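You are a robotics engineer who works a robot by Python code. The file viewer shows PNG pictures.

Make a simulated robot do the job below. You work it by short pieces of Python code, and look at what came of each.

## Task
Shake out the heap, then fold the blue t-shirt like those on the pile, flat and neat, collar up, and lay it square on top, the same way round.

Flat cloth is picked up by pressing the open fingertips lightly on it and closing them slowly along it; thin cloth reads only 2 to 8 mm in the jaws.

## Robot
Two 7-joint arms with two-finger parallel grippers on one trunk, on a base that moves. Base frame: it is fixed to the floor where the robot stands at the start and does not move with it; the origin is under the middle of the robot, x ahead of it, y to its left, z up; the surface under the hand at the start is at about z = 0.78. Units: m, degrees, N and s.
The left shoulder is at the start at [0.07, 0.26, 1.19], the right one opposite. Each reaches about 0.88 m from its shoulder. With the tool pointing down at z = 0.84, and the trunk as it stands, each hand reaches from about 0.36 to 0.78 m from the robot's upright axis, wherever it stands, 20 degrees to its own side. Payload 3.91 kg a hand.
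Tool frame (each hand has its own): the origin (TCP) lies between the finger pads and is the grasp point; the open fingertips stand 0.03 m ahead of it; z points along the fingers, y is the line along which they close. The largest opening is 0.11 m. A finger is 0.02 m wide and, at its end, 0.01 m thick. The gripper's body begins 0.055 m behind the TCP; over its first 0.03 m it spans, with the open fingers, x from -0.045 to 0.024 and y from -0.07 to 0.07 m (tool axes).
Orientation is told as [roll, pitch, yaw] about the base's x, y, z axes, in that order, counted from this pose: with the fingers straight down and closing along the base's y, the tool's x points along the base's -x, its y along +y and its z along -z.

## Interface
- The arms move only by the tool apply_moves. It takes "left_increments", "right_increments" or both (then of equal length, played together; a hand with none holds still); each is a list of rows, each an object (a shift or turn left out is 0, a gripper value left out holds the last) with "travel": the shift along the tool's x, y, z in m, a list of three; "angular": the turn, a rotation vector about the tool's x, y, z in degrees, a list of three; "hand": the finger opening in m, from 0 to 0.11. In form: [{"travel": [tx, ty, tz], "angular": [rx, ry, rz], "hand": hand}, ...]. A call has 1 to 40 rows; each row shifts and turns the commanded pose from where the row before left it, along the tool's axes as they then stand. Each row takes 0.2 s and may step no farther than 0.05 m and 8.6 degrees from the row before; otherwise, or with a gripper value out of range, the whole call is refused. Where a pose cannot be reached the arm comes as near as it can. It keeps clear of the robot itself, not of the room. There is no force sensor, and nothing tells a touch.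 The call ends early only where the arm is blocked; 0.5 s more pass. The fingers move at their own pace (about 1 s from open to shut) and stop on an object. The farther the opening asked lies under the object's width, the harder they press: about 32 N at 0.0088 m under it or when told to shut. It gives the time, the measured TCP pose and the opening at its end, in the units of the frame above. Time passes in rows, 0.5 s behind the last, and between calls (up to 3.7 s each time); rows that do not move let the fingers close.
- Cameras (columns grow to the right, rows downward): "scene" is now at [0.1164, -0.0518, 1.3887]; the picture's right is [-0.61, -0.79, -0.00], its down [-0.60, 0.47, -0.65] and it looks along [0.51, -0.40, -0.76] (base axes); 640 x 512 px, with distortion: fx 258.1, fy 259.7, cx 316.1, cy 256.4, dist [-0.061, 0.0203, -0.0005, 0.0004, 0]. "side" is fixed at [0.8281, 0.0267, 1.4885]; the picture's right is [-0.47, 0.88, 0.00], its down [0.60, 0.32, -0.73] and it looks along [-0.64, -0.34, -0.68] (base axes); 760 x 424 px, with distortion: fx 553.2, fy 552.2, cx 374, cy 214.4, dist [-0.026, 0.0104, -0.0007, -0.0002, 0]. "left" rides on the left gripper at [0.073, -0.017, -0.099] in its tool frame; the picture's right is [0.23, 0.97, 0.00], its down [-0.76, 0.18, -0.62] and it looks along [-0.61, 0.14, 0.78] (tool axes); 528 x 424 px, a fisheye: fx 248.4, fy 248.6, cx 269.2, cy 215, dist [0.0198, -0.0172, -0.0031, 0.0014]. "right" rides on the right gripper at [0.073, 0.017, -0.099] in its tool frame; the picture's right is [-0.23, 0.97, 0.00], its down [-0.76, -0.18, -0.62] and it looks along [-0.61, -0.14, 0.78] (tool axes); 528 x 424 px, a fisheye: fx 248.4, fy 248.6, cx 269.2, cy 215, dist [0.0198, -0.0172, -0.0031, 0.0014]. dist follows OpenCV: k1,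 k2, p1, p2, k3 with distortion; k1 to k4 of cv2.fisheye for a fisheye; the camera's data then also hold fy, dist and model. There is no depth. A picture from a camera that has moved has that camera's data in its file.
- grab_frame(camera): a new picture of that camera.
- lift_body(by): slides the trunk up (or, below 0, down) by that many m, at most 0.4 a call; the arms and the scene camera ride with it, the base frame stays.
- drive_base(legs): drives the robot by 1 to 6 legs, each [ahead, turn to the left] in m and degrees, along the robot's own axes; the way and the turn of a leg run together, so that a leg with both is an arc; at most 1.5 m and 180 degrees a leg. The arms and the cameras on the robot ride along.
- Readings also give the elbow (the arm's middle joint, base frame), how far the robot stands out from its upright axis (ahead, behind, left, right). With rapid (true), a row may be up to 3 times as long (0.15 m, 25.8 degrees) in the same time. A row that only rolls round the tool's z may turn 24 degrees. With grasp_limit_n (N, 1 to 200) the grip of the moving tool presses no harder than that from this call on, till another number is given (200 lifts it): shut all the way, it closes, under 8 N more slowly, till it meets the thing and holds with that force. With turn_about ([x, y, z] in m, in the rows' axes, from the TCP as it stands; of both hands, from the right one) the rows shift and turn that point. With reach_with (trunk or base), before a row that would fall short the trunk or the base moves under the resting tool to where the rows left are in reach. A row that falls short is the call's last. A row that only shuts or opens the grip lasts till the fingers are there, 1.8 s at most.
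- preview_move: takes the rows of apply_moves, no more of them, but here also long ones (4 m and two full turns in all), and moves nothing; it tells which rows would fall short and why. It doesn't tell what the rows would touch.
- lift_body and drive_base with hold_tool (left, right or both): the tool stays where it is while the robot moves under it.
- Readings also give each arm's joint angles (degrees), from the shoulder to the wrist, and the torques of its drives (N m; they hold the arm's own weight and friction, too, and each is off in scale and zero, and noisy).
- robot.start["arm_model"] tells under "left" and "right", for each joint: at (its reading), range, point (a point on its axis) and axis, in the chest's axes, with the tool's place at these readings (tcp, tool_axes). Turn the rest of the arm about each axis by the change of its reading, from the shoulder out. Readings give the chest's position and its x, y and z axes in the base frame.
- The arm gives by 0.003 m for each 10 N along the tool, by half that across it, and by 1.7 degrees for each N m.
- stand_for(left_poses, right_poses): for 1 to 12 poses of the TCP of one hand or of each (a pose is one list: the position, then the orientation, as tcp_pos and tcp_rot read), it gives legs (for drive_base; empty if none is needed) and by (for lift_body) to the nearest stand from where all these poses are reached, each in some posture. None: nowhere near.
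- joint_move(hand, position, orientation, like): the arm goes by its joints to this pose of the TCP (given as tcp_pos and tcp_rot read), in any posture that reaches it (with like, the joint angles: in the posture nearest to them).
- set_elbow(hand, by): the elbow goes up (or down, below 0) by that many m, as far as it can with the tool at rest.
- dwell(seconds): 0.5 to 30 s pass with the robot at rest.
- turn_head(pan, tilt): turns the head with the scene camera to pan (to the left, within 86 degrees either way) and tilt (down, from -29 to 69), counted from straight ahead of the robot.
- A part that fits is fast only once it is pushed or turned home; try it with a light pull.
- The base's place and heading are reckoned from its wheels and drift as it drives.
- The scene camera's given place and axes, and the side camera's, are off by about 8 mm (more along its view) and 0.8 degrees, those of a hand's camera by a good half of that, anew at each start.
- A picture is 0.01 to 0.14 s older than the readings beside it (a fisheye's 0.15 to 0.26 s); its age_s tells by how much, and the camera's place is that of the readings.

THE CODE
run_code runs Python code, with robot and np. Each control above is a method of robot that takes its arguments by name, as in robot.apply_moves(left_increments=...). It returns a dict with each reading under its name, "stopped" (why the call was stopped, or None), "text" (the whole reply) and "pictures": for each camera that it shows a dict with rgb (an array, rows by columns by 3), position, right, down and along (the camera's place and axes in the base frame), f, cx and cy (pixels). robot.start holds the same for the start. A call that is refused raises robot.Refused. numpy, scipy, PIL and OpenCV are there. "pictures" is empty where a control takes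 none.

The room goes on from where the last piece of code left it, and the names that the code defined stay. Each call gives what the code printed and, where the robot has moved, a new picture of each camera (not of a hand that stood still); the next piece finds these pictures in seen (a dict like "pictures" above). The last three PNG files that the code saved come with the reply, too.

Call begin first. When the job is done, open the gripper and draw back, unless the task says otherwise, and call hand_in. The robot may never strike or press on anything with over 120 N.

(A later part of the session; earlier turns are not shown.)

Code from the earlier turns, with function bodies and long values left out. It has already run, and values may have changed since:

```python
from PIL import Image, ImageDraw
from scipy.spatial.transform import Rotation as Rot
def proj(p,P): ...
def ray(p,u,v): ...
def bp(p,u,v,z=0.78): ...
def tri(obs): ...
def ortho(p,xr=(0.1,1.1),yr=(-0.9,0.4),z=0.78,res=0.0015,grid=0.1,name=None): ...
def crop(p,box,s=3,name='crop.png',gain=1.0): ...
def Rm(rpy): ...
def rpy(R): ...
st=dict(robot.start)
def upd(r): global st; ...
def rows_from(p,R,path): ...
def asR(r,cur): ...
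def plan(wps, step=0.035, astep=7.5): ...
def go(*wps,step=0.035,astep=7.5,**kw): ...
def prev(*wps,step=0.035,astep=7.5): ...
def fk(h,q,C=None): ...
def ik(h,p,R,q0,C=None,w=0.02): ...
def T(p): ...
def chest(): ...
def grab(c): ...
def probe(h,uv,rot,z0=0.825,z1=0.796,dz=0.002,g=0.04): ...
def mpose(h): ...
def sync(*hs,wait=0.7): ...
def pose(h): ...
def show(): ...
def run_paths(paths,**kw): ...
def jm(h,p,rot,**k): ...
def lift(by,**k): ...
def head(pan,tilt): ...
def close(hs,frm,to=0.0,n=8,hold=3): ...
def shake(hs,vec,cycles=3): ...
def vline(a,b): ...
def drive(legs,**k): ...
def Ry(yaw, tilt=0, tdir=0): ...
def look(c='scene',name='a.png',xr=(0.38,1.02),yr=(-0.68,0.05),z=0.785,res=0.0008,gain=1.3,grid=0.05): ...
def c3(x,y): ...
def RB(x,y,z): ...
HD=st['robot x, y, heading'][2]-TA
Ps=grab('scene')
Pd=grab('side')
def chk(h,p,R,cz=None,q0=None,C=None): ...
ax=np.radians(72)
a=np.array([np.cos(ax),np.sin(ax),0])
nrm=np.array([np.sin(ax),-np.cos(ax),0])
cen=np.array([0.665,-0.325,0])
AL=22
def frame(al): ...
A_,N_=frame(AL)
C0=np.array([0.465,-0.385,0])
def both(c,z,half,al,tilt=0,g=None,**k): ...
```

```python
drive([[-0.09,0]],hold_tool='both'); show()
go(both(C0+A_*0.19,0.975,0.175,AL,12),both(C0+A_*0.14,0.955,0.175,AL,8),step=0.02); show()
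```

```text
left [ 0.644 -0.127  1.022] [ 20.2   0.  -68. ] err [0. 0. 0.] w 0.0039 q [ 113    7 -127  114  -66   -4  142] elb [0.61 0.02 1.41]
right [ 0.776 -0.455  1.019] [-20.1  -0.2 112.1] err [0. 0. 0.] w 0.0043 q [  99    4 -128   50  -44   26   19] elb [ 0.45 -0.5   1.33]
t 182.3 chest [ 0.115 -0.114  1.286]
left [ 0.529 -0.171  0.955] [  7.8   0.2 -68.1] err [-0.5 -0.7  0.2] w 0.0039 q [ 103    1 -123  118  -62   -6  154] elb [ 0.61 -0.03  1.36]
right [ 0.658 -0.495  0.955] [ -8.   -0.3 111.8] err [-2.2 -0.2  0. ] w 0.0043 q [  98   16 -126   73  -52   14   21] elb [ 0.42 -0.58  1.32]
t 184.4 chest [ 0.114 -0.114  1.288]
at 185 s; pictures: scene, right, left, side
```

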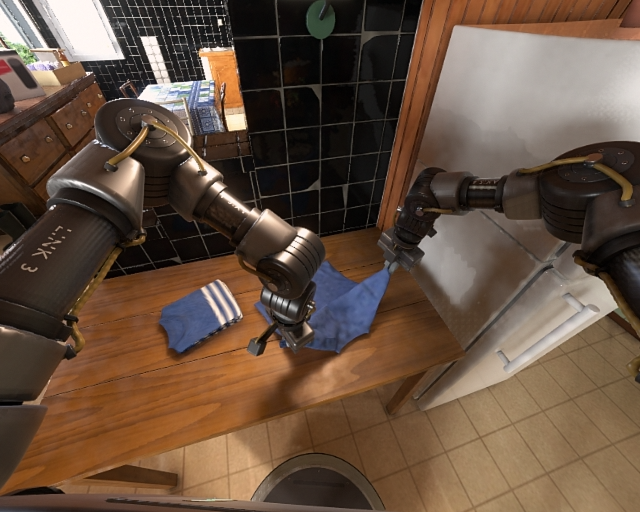

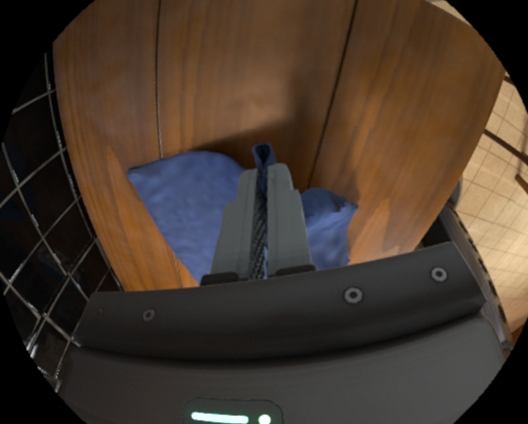

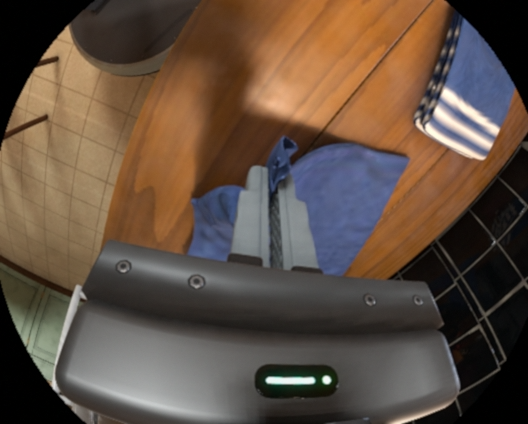

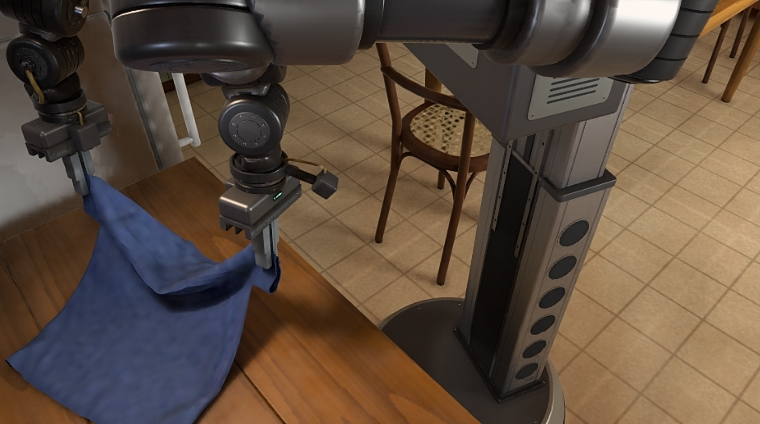

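```python
go(both(C0+A_*0.115,0.925,0.179,AL,8),both(C0+A_*0.115,0.87,0.179,AL,8),step=0.015)
crop(grab('side'),(0,130,340,424),3,'a.png',1.6)
go(both(C0+A_*0.11,0.825,0.179,AL,8),step=0.015); show()
```

```text
left [ 0.498 -0.177  0.826] [  7.7   0.2 -68.1] err [-1.7  0.7  0.7] w 0.0039 q [  82   -2 -126  106  -65  -21  149] elb [ 0.61 -0.05  1.22]
right [ 0.633 -0.508  0.824] [ -7.9  -0.3 111.8] err [-1.3  1.7 -1.5] w 0.0043 q [  83   16 -126   66  -45    7   14] elb [ 0.41 -0.58  1.22]
t 189.9 chest [ 0.114 -0.115  1.285]
at 190 s; pictures: scene, right, left, side, a.png
```

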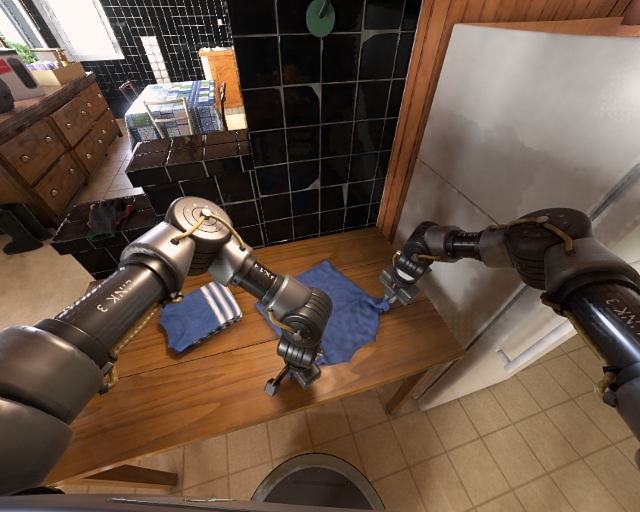

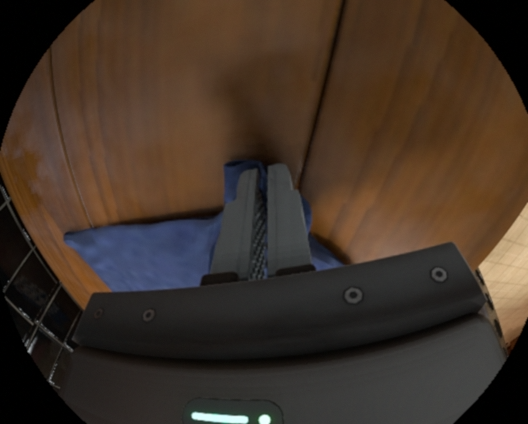

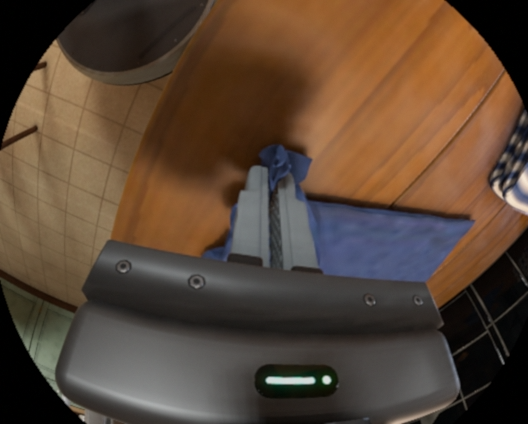

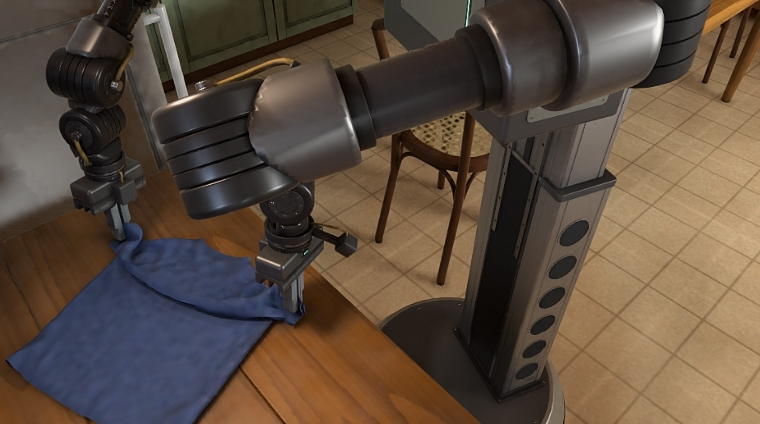

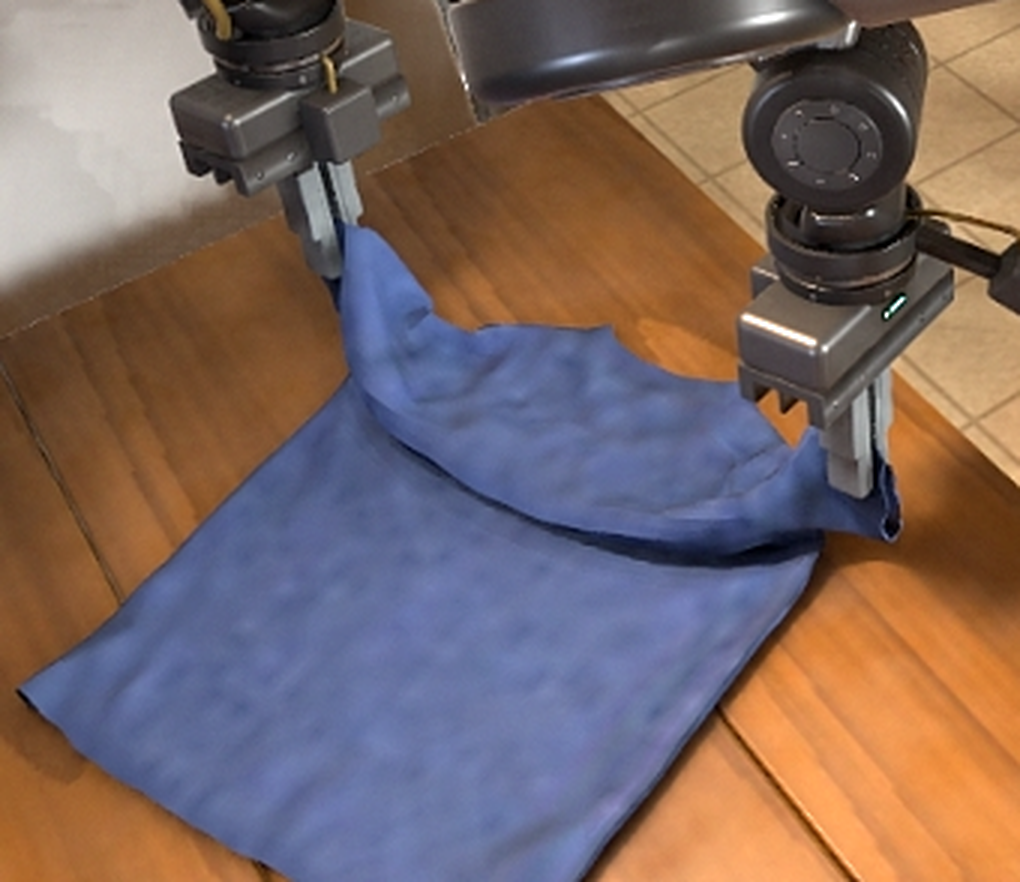

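```python
go(both(C0+A_*0.085,0.82,0.179,AL,8),step=0.01)
go(dict(left=(None,None,0.05),right=(None,None,0.05),n=5))
go(both(C0+A_*0.085,0.90,0.195,AL,5,0.05),step=0.02)
go(dict(left=([0.50,0.12,1.05],[0,0,-90]),right=([0.56,-0.50,1.10],[0,0,90])))
head(-3,55); upd(robot.dwell(seconds=0.7)); show()
look('scene','a.png',gain=1.2); look('side','b.png',gain=1.6);
```

```text
['left hand out of reach, approached as far as the arm can: row 5 (row 5: joint 3, 4 at its end (1 is at the shoulder); short by 0.006 m and 0.0 degrees)']
left [ 0.483 -0.032  0.973] [  2.3   0.4 -78.7] err [0. 0. 0.] w 0.0499 q [ 116    7 -146  144  -38  -20  145] elb [0.61 0.02 1.43]
right [ 0.588 -0.516  0.999] [ -2.7  -0.1 100.9] err [0. 0. 0.] w 0.0495 q [ 103   25 -120   90  -64   11   35] elb [ 0.38 -0.63  1.35]
t 197.6 chest [ 0.114 -0.114  1.286]
Traceback (most recent call last):
  File "code32", line 5, in <module>
    go(dict(left=([0.50,0.12,1.05],[0,0,-90]),right=([0.56,-0.50,1.10],[0,0,90])))
    ~~^^^^^^^^^^^^^^^^^^^^^^^^^^^^^^^^^^^^^^^^^^^^^^^^^^^^^^^^^^^^^^^^^^^^^^^^^^^^
  File "code3", line 53, in go
    def go(*wps,step=0.035,astep=7.5,**kw): return run_paths(plan(wps,step,astep),**kw)
                                                   ~~~~~~~~~^^^^^^^^^^^^^^^^^^^^^^^^^^^
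  File "code14", line 19, in run_paths
    print(bad); sync(); show(); raise RuntimeError('move fell short')
                                ^^^^^^^^^^^^^^^^^^^^^^^^^^^^^^^^^^^^^
RuntimeError: move fell short
at 198 s; pictures: scene, right, left, side
```

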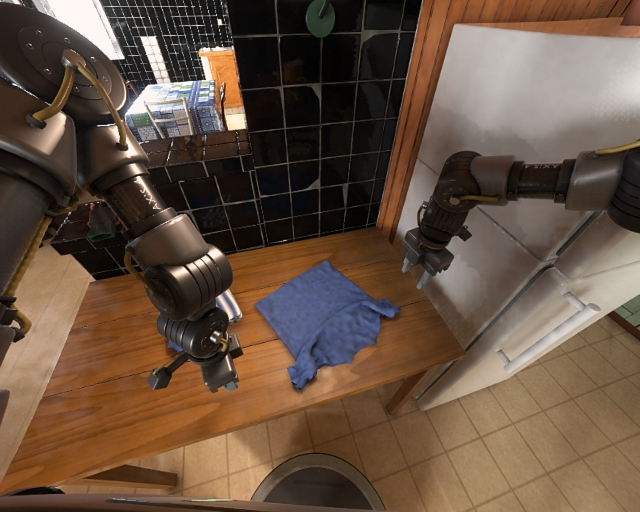

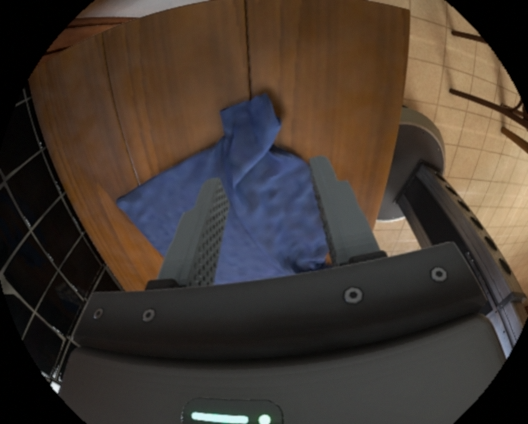

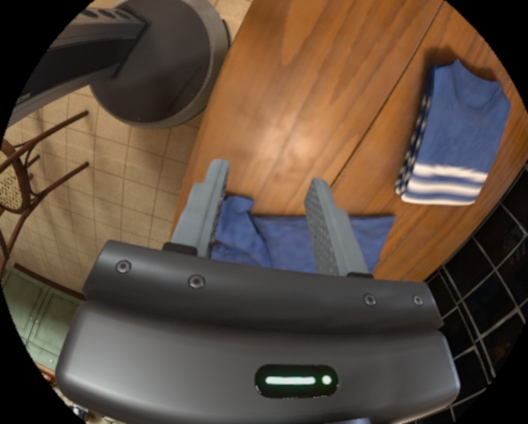

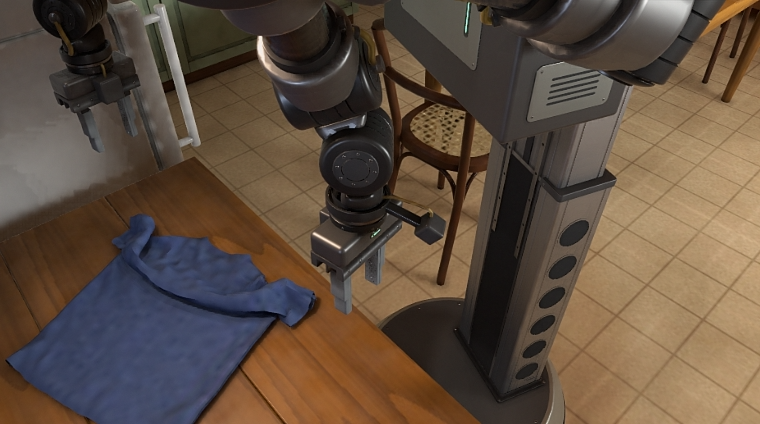

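```python
go(dict(left=([0.64,0.08,1.03],[0,0,-90])))
head(-3,55); upd(robot.dwell(seconds=0.7)); show()
look('scene','a.png',gain=1.2); look('side','b.png',gain=1.6);
```

```text
left [0.641 0.083 1.03 ] [  0.2  -0.2 -89.8] err [0.9 3.4 0.4] w 0.0499 q [ 115   52 -125  123  -69    5   86] elb [0.58 0.3  1.37]
right [ 0.588 -0.516  0.999] [ -2.7  -0.1 100.9] err [0.  0.2 0. ] w 0.0495 q [ 103   25 -120   90  -64   10   34] elb [ 0.38 -0.63  1.35]
t 201.8 chest [ 0.115 -0.114  1.285]
at 202 s; pictures: scene, left, side, a.png, b.png
```

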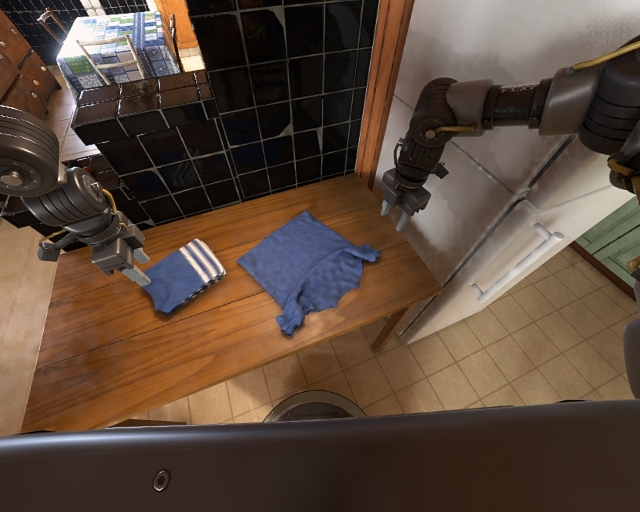

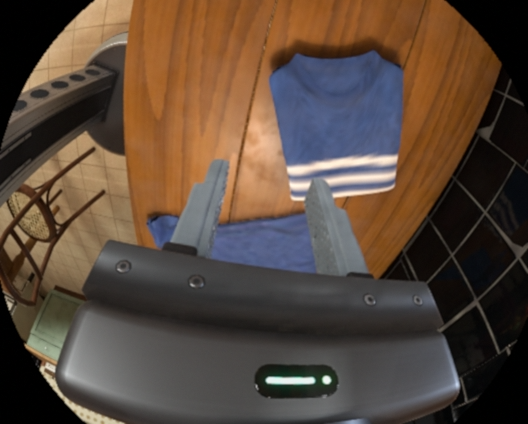

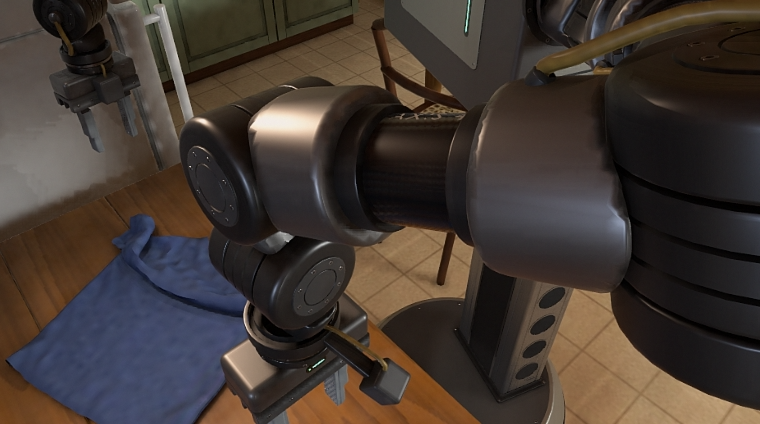

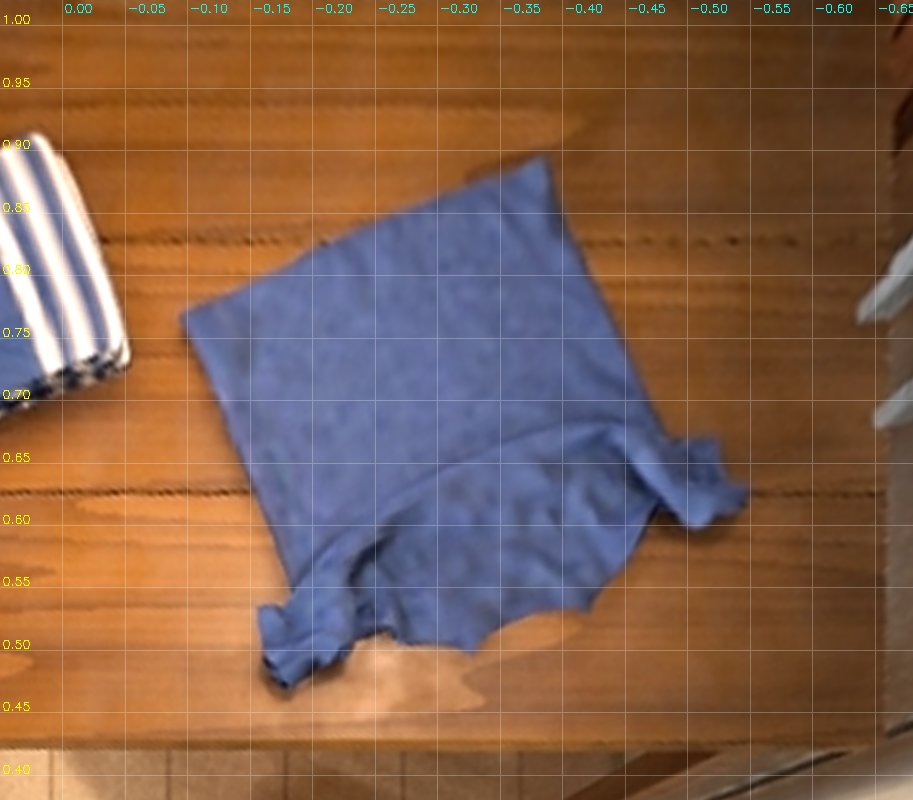

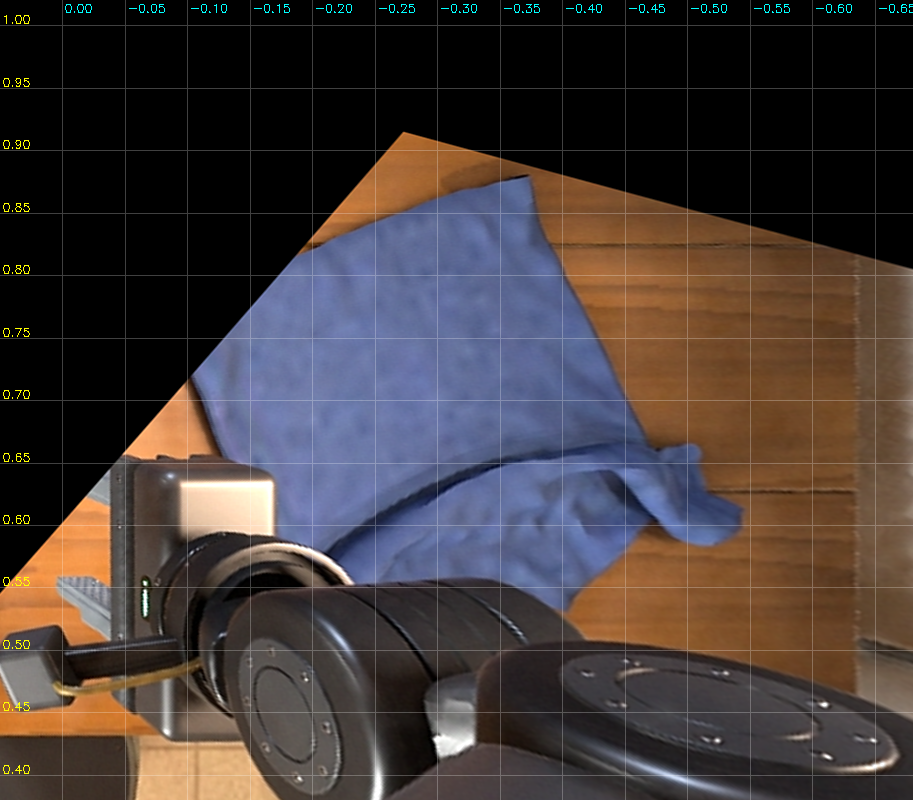

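```python
AL=21; A_,N_=frame(AL)
go(dict(left=([0.60,-0.10,0.98],[0,0,-80],0.11)),dict(left=([0.505,-0.27,0.94],[0,0,AL-90]),right=([0.575,-0.47,0.94],[0,0,AL+90],0.11)))
upd(robot.dwell(seconds=0.7)); show()
PL=look('left','a.png',xr=(0.42,0.72),yr=(-0.45,-0.1),res=0.0004,gain=1.5,grid=0.02)
PR=look('right','b.png',xr=(0.45,0.75),yr=(-0.6,-0.25),res=0.0004,gain=1.7,grid=0.02)
```

```text
off left [0.004 0.002 0.001] 0.2
left [ 0.509 -0.268  0.941] [  0.2   0.  -68.9] err [4.3 1.8 1.3] w 0.1098 q [  96   -6 -113  100  -66    2  145] elb [ 0.6  -0.07  1.31]
right [ 0.573 -0.47   0.939] [  0.    0.  110.9] err [-2.4  0.3 -0.6] w 0.11 q [  98   20 -120   91  -62    7   31] elb [ 0.4  -0.6   1.31]
t 206.1 chest [ 0.114 -0.114  1.275]
at 206 s; pictures: scene, right, left, side, a.png, b.png
```

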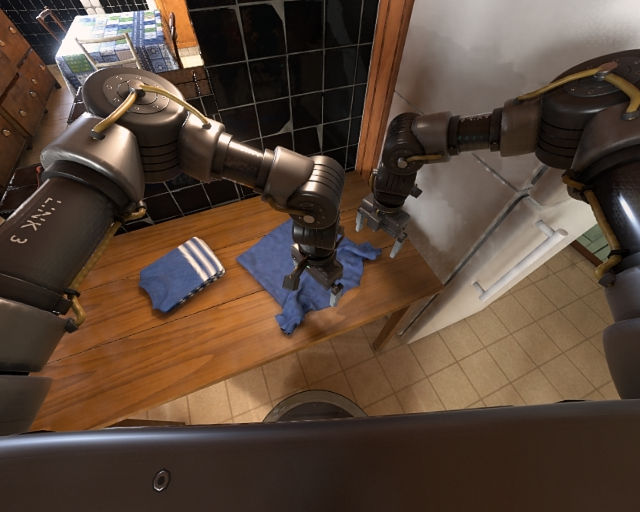

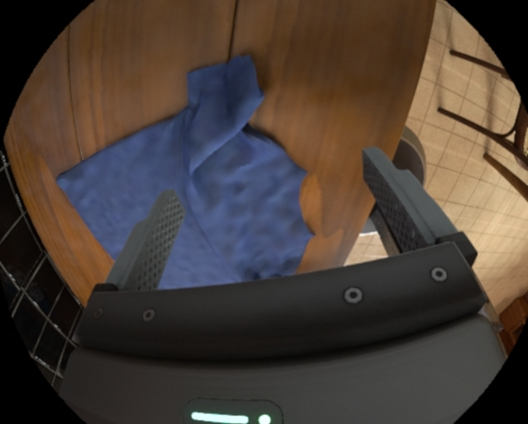

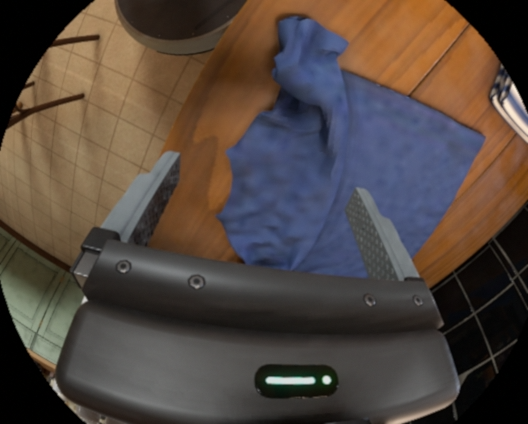

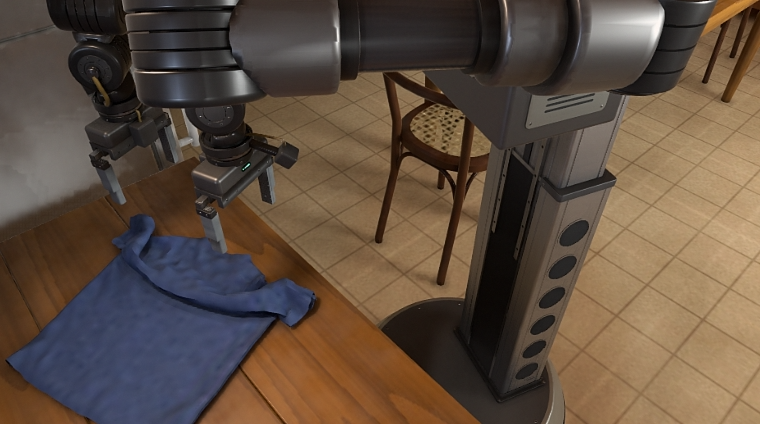

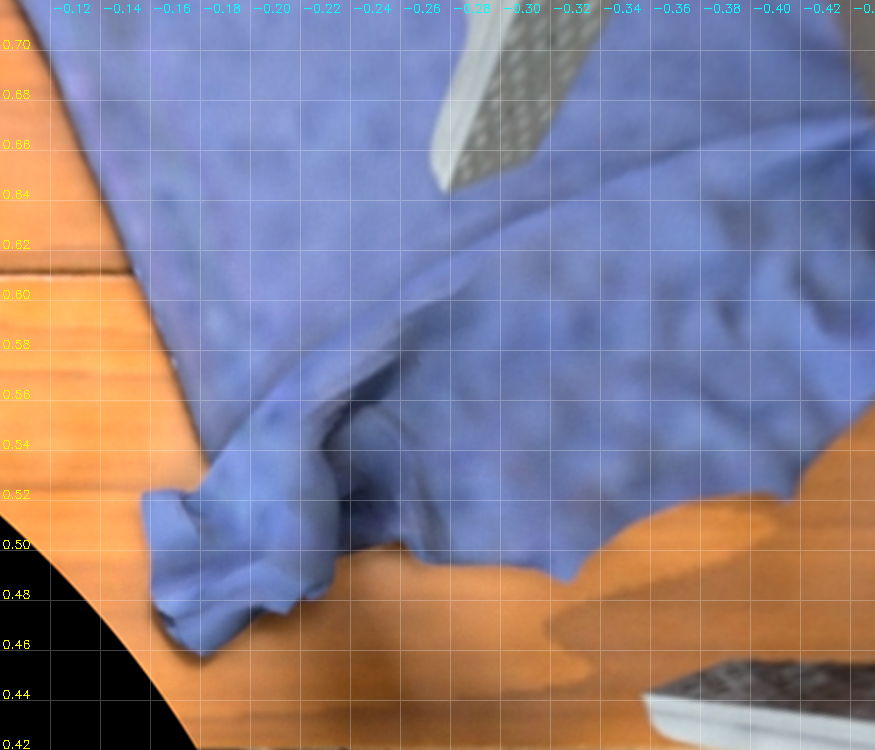

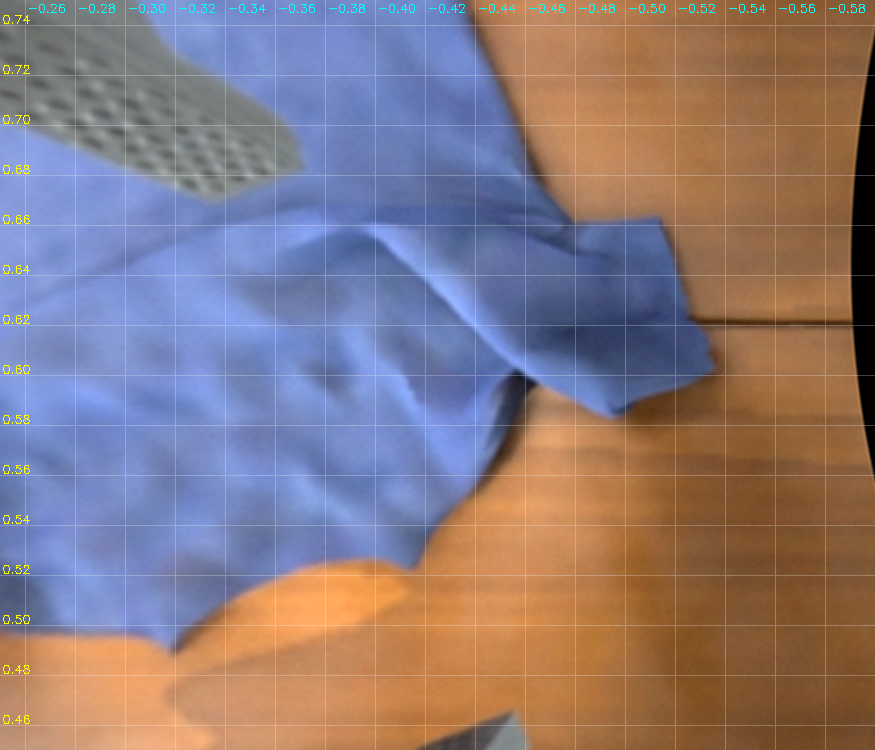

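```python
gl=np.array([0.507,-0.283]); gr=np.array([0.566,-0.434])
RL=Ry(AL-90,8,AL-90); RR=Ry(AL+90,8,AL+90)
def P3(p,z): return np.array([p[0],p[1],z])
go(dict(left=(P3(gl,0.85),RL,0.045),right=(P3(gr,0.85),RR,0.045)),dict(left=(None,),n=2))
go(dict(left=(P3(gl,0.811),),right=(P3(gr,0.811),),step=0.01),dict(left=(None,),n=2)); show()
def hands(name='a.png',gain=1.5):
    a=grab('left');b=grab('right')
    Image.fromarray(np.hstack([np.clip(a['rgb'][60:300,120:420]*gain,0,255),np.clip(b['rgb'][60:300,120:420]*gain,0,255)]).astype(np.uint8)).resize((1300,520),Image.LANCZOS).save(name)
    return a,b
hands()
close(['left','right'],0.045,n=7)
go(dict(left=(P3(gl,0.87),),right=(P3(gr,0.87),),step=0.015)); show()
```

```text
left [ 0.509 -0.284  0.813] [  0.6  -8.  -69. ] err [ 2.  -1.3  2.1] w 0.0452 q [  80   -6 -123   89  -53  -15  135] elb [ 0.59 -0.07  1.2 ]
right [ 0.565 -0.435  0.814] [ -0.3  -8.  110.9] err [-1.4 -1.1  2.6] w 0.0449 q [  82   16 -123   77  -51    7   24] elb [ 0.41 -0.57  1.21]
t 208.9 chest [ 0.112 -0.113  1.28 ]
left [ 0.509 -0.285  0.869] [  0.   -7.9 -69. ] err [ 1.7 -1.6 -1. ] w 0.0038 q [  86   -5 -118   96  -57  -13  140] elb [ 0.6  -0.07  1.25]
right [ 0.565 -0.435  0.869] [  0.4  -8.1 110.9] err [-1.  -1.  -1.2] w 0.0026 q [  88   18 -120   84  -56    9   27] elb [ 0.42 -0.59  1.25]
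t 219.1 chest [ 0.114 -0.113  1.283]
at 219 s; pictures: scene, right, left, side, a.png
```

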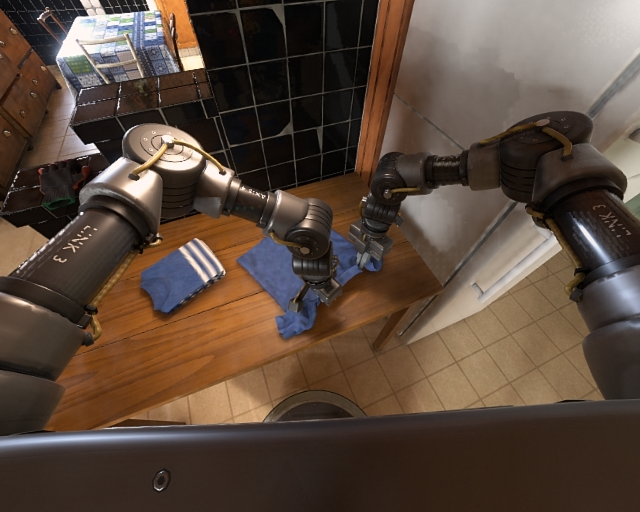

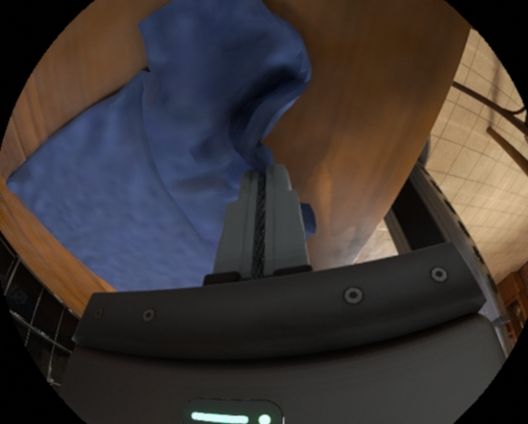

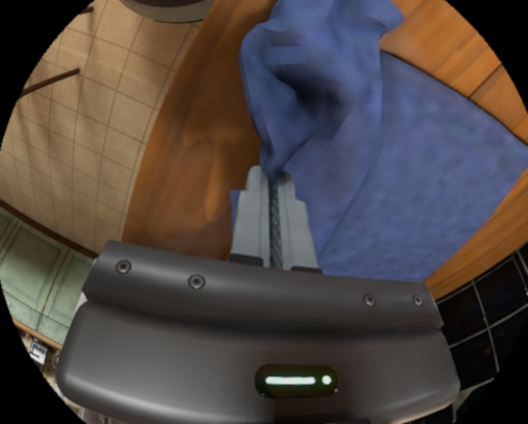

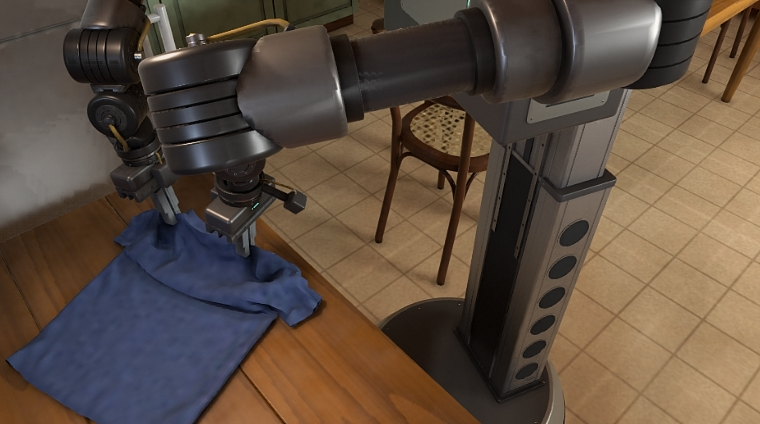

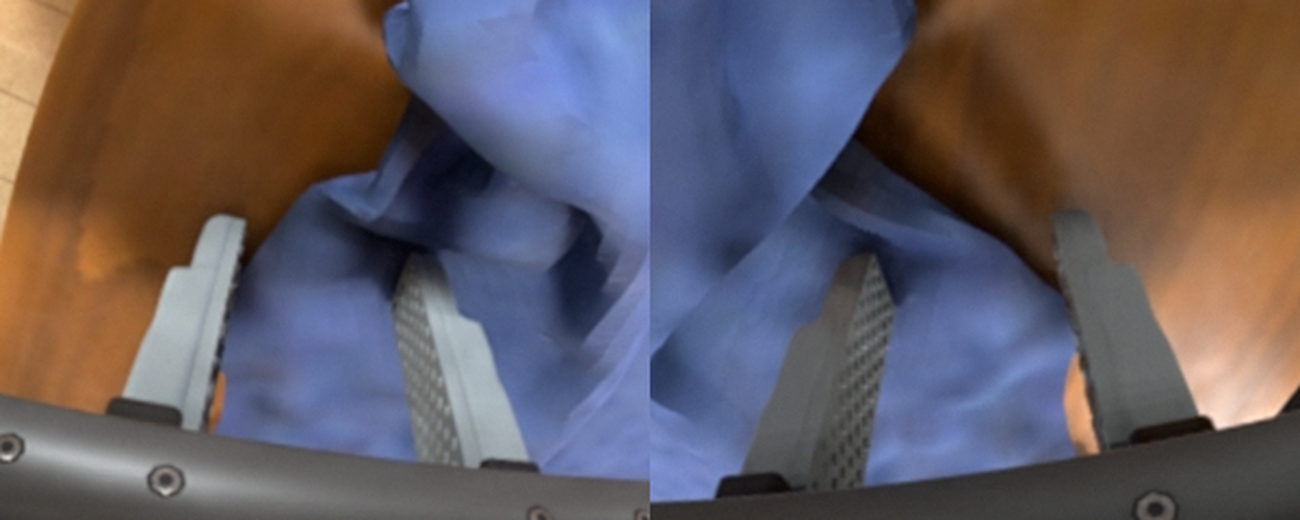

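```python
G0=(gl+gr)/2; half=np.linalg.norm(gl-gr)/2; print(G0,half)
def both2(s,z,half,t=0,tin=8,g=None,al=None,off=0,**k):
    al=AL if al is None else al
    a,n=frame(al); c=P3(G0,z)+A_*s+N_*off
    Rt=Rot.from_rotvec(-n*np.radians(t)).as_matrix()
    return dict(left=(c+n*half,Rt@Ry(al-90,tin,al-90),g),right=(c-n*half,Rt@Ry(al+90,tin,al+90),g),**k)
go(both2(0.0,0.95,half+0.004),both2(0.07,1.05,half+0.006),step=0.02)
upd(robot.dwell(seconds=1)); show()
crop(grab('side'),(0,60,360,424),2.6,'a.png',1.6)
```

```text
[ 0.536 -0.358] 0.0810586207630009
left [ 0.573 -0.252  1.05 ] [  0.   -7.9 -69. ] err [ 1.9  0.3 -0.5] w 0.0038 q [ 107    7 -107  106  -66    6  140] elb [0.61 0.   1.38]
right [ 0.633 -0.416  1.052] [  0.4  -8.2 111. ] err [ 0.2 -0.9  2.1] w 0.0026 q [ 106   10 -117   75  -68   29   26] elb [ 0.43 -0.54  1.37]
t 223.5 chest [ 0.114 -0.114  1.278]
at 224 s; pictures: scene, right, left, side, a.png
```

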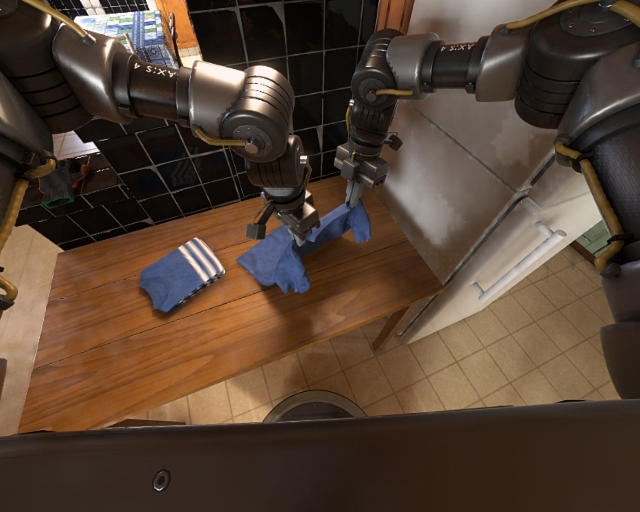

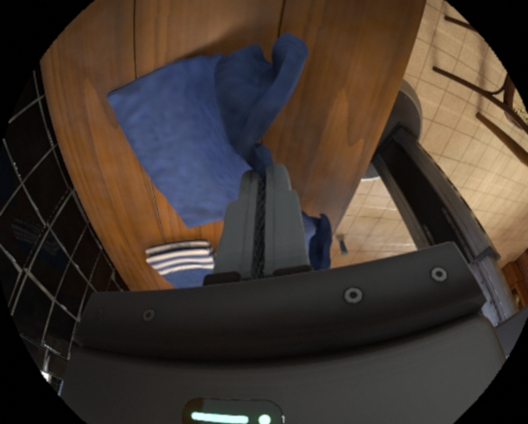

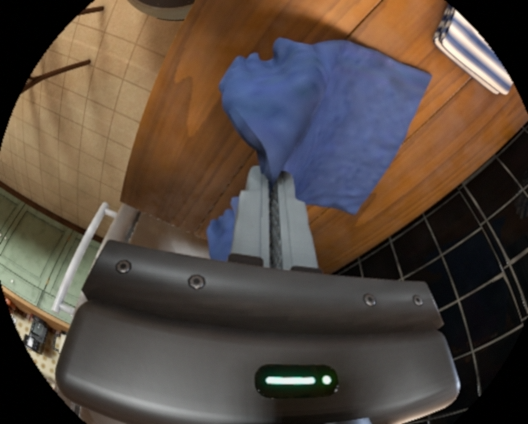

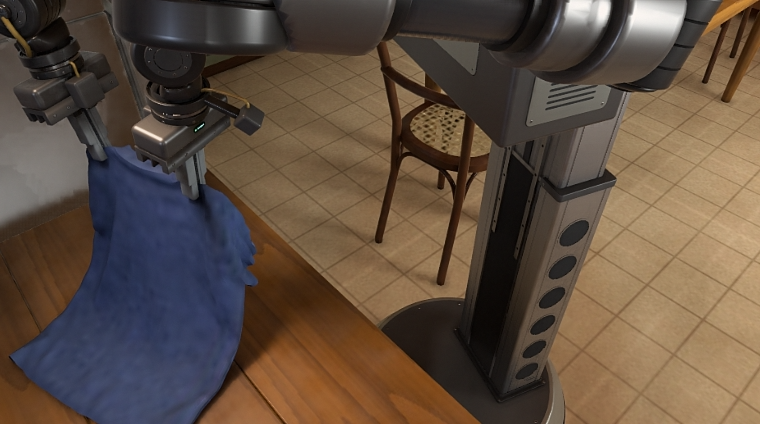

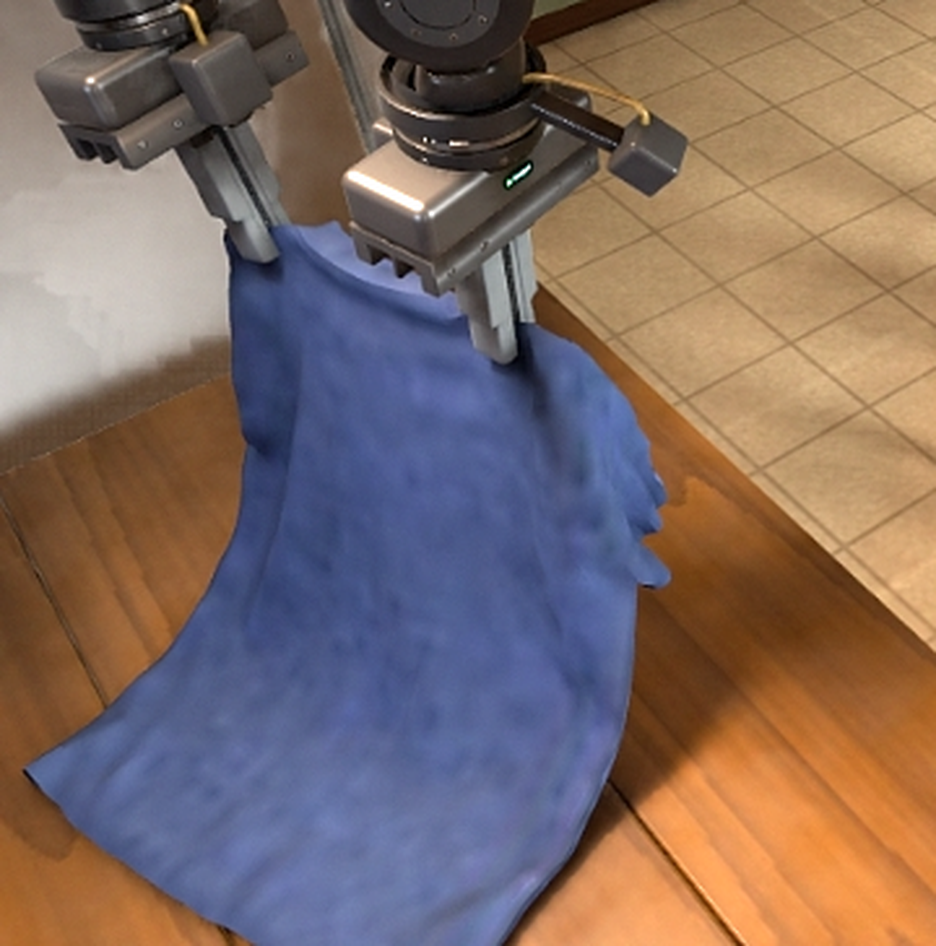

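```python
go(both2(0.02,0.99,half+0.006,5),both2(-0.015,0.94,half+0.006,10),step=0.015)
a,b=hands('a.png')
go(both2(-0.035,0.89,half+0.006,15),step=0.012)
a,b=hands('b.png'); show()
```

```text
left [ 0.475 -0.288  0.889] [ 15.4  -7.6 -70.9] err [ 1.9  1.9 -0.6] w 0.0038 q [  89  -19 -121  100  -71  -19  159] elb [ 0.54 -0.15  1.27]
right [ 0.534 -0.454  0.891] [-15.   -8.  113.1] err [-0.9 -1.6  1.3] w 0.0026 q [  88   33 -118  103  -44   -7   24] elb [ 0.35 -0.67  1.26]
t 228.4 chest [ 0.115 -0.113  1.288]
at 229 s; pictures: scene, right, left, side, a.png, b.png
```

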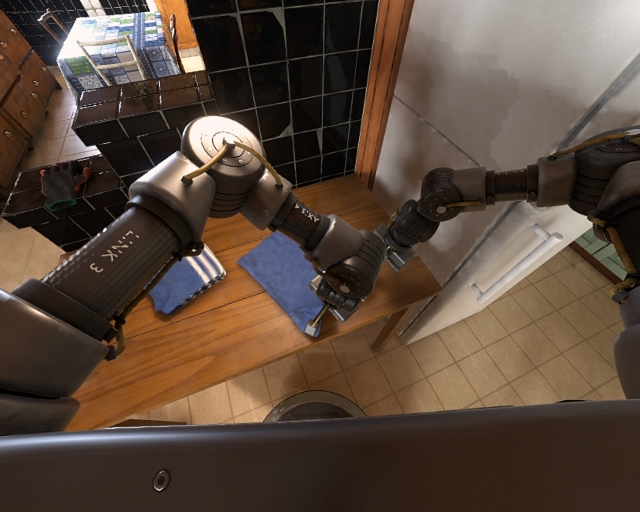

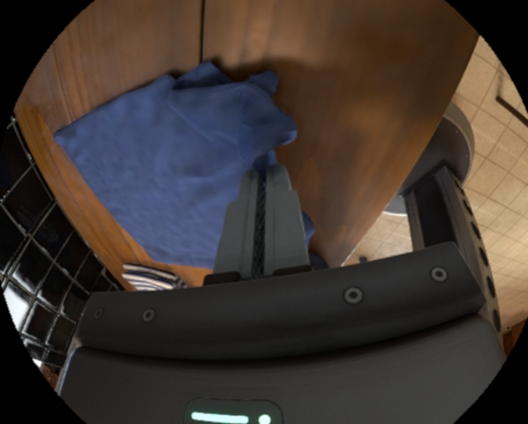

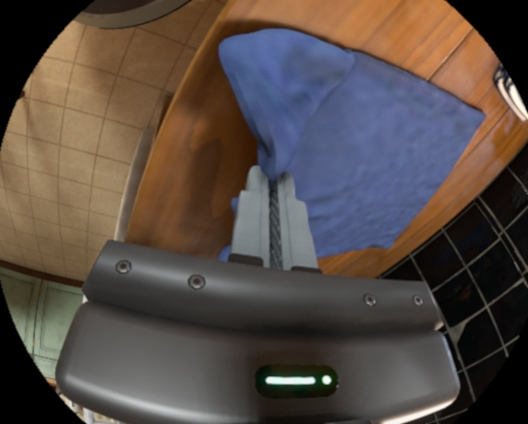

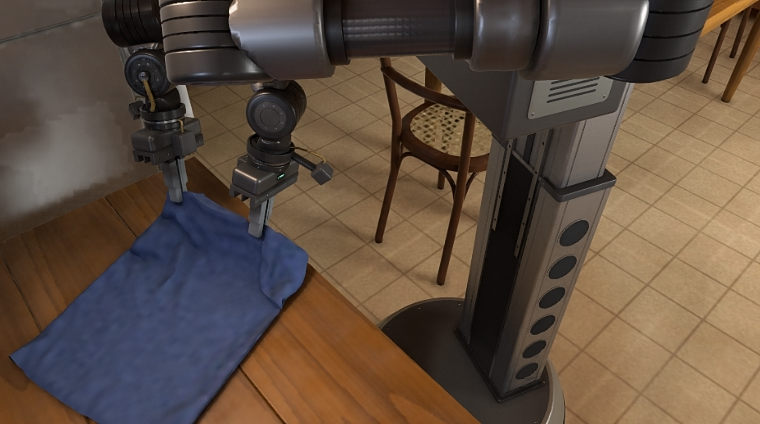

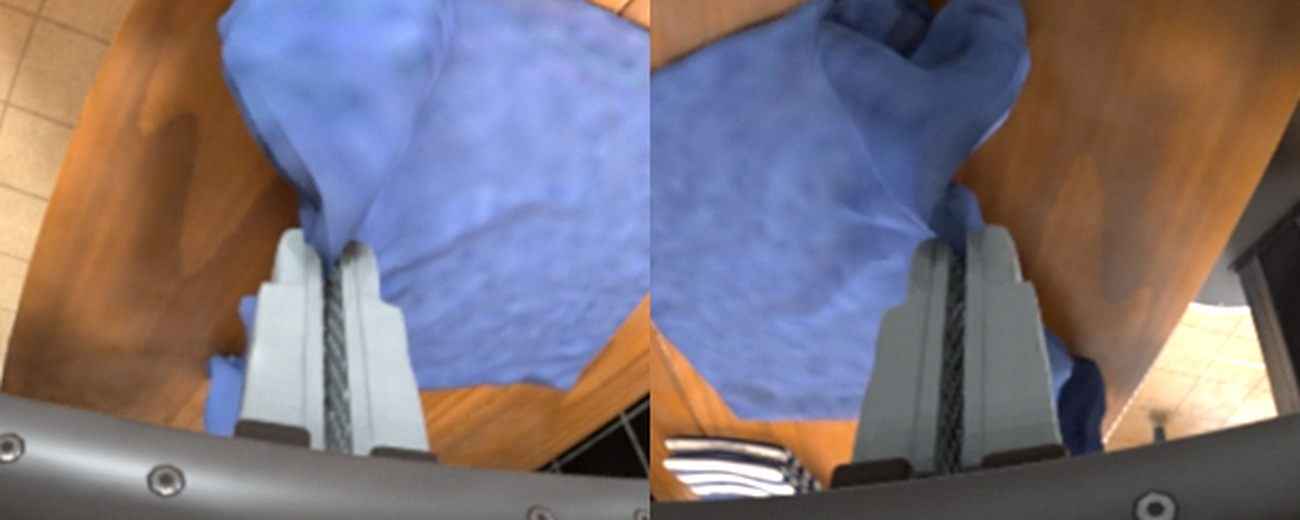

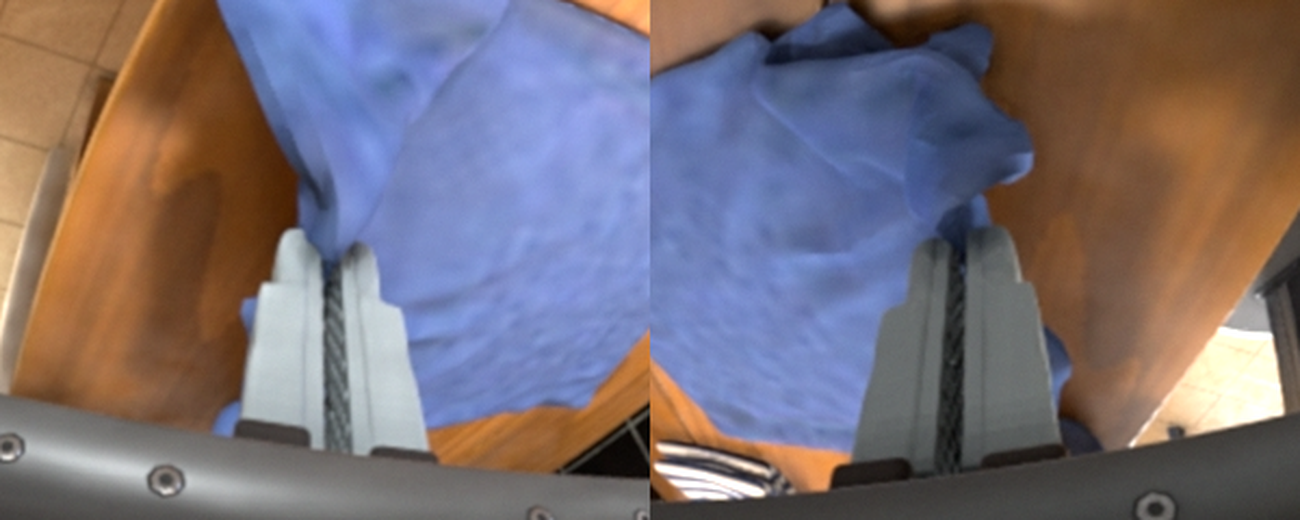

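```python
go(both2(0.0,0.97,half+0.006,0),both2(0.01,0.97,half+0.006,0,off=0.06),step=0.015)
upd(robot.dwell(seconds=0.5))
a=grab('left'); crop(a,(140,0,500,260),2.5,'a.png',1.5)
go(both2(0.0,0.925,half+0.006,0,off=0.06),both2(-0.01,0.885,half+0.006,0,off=0.025),step=0.012)
a=grab('left'); crop(a,(140,0,500,260),2.5,'b.png',1.5); show()
```

```text
left [ 0.491 -0.257  0.884] [ -0.1  -7.9 -68.9] err [ 3.6  0.7 -1.2] w 0.0038 q [  86   -3 -118  104  -59  -17  145] elb [ 0.6  -0.06  1.26]
right [ 0.547 -0.419  0.883] [  0.2  -7.9 110.9] err [-2.6  0.7 -2. ] w 0.0026 q [  88   19 -118   90  -57    5   31] elb [ 0.41 -0.59  1.26]
t 235.3 chest [ 0.114 -0.114  1.294]
at 235 s; pictures: scene, right, left, side, a.png, b.png
```

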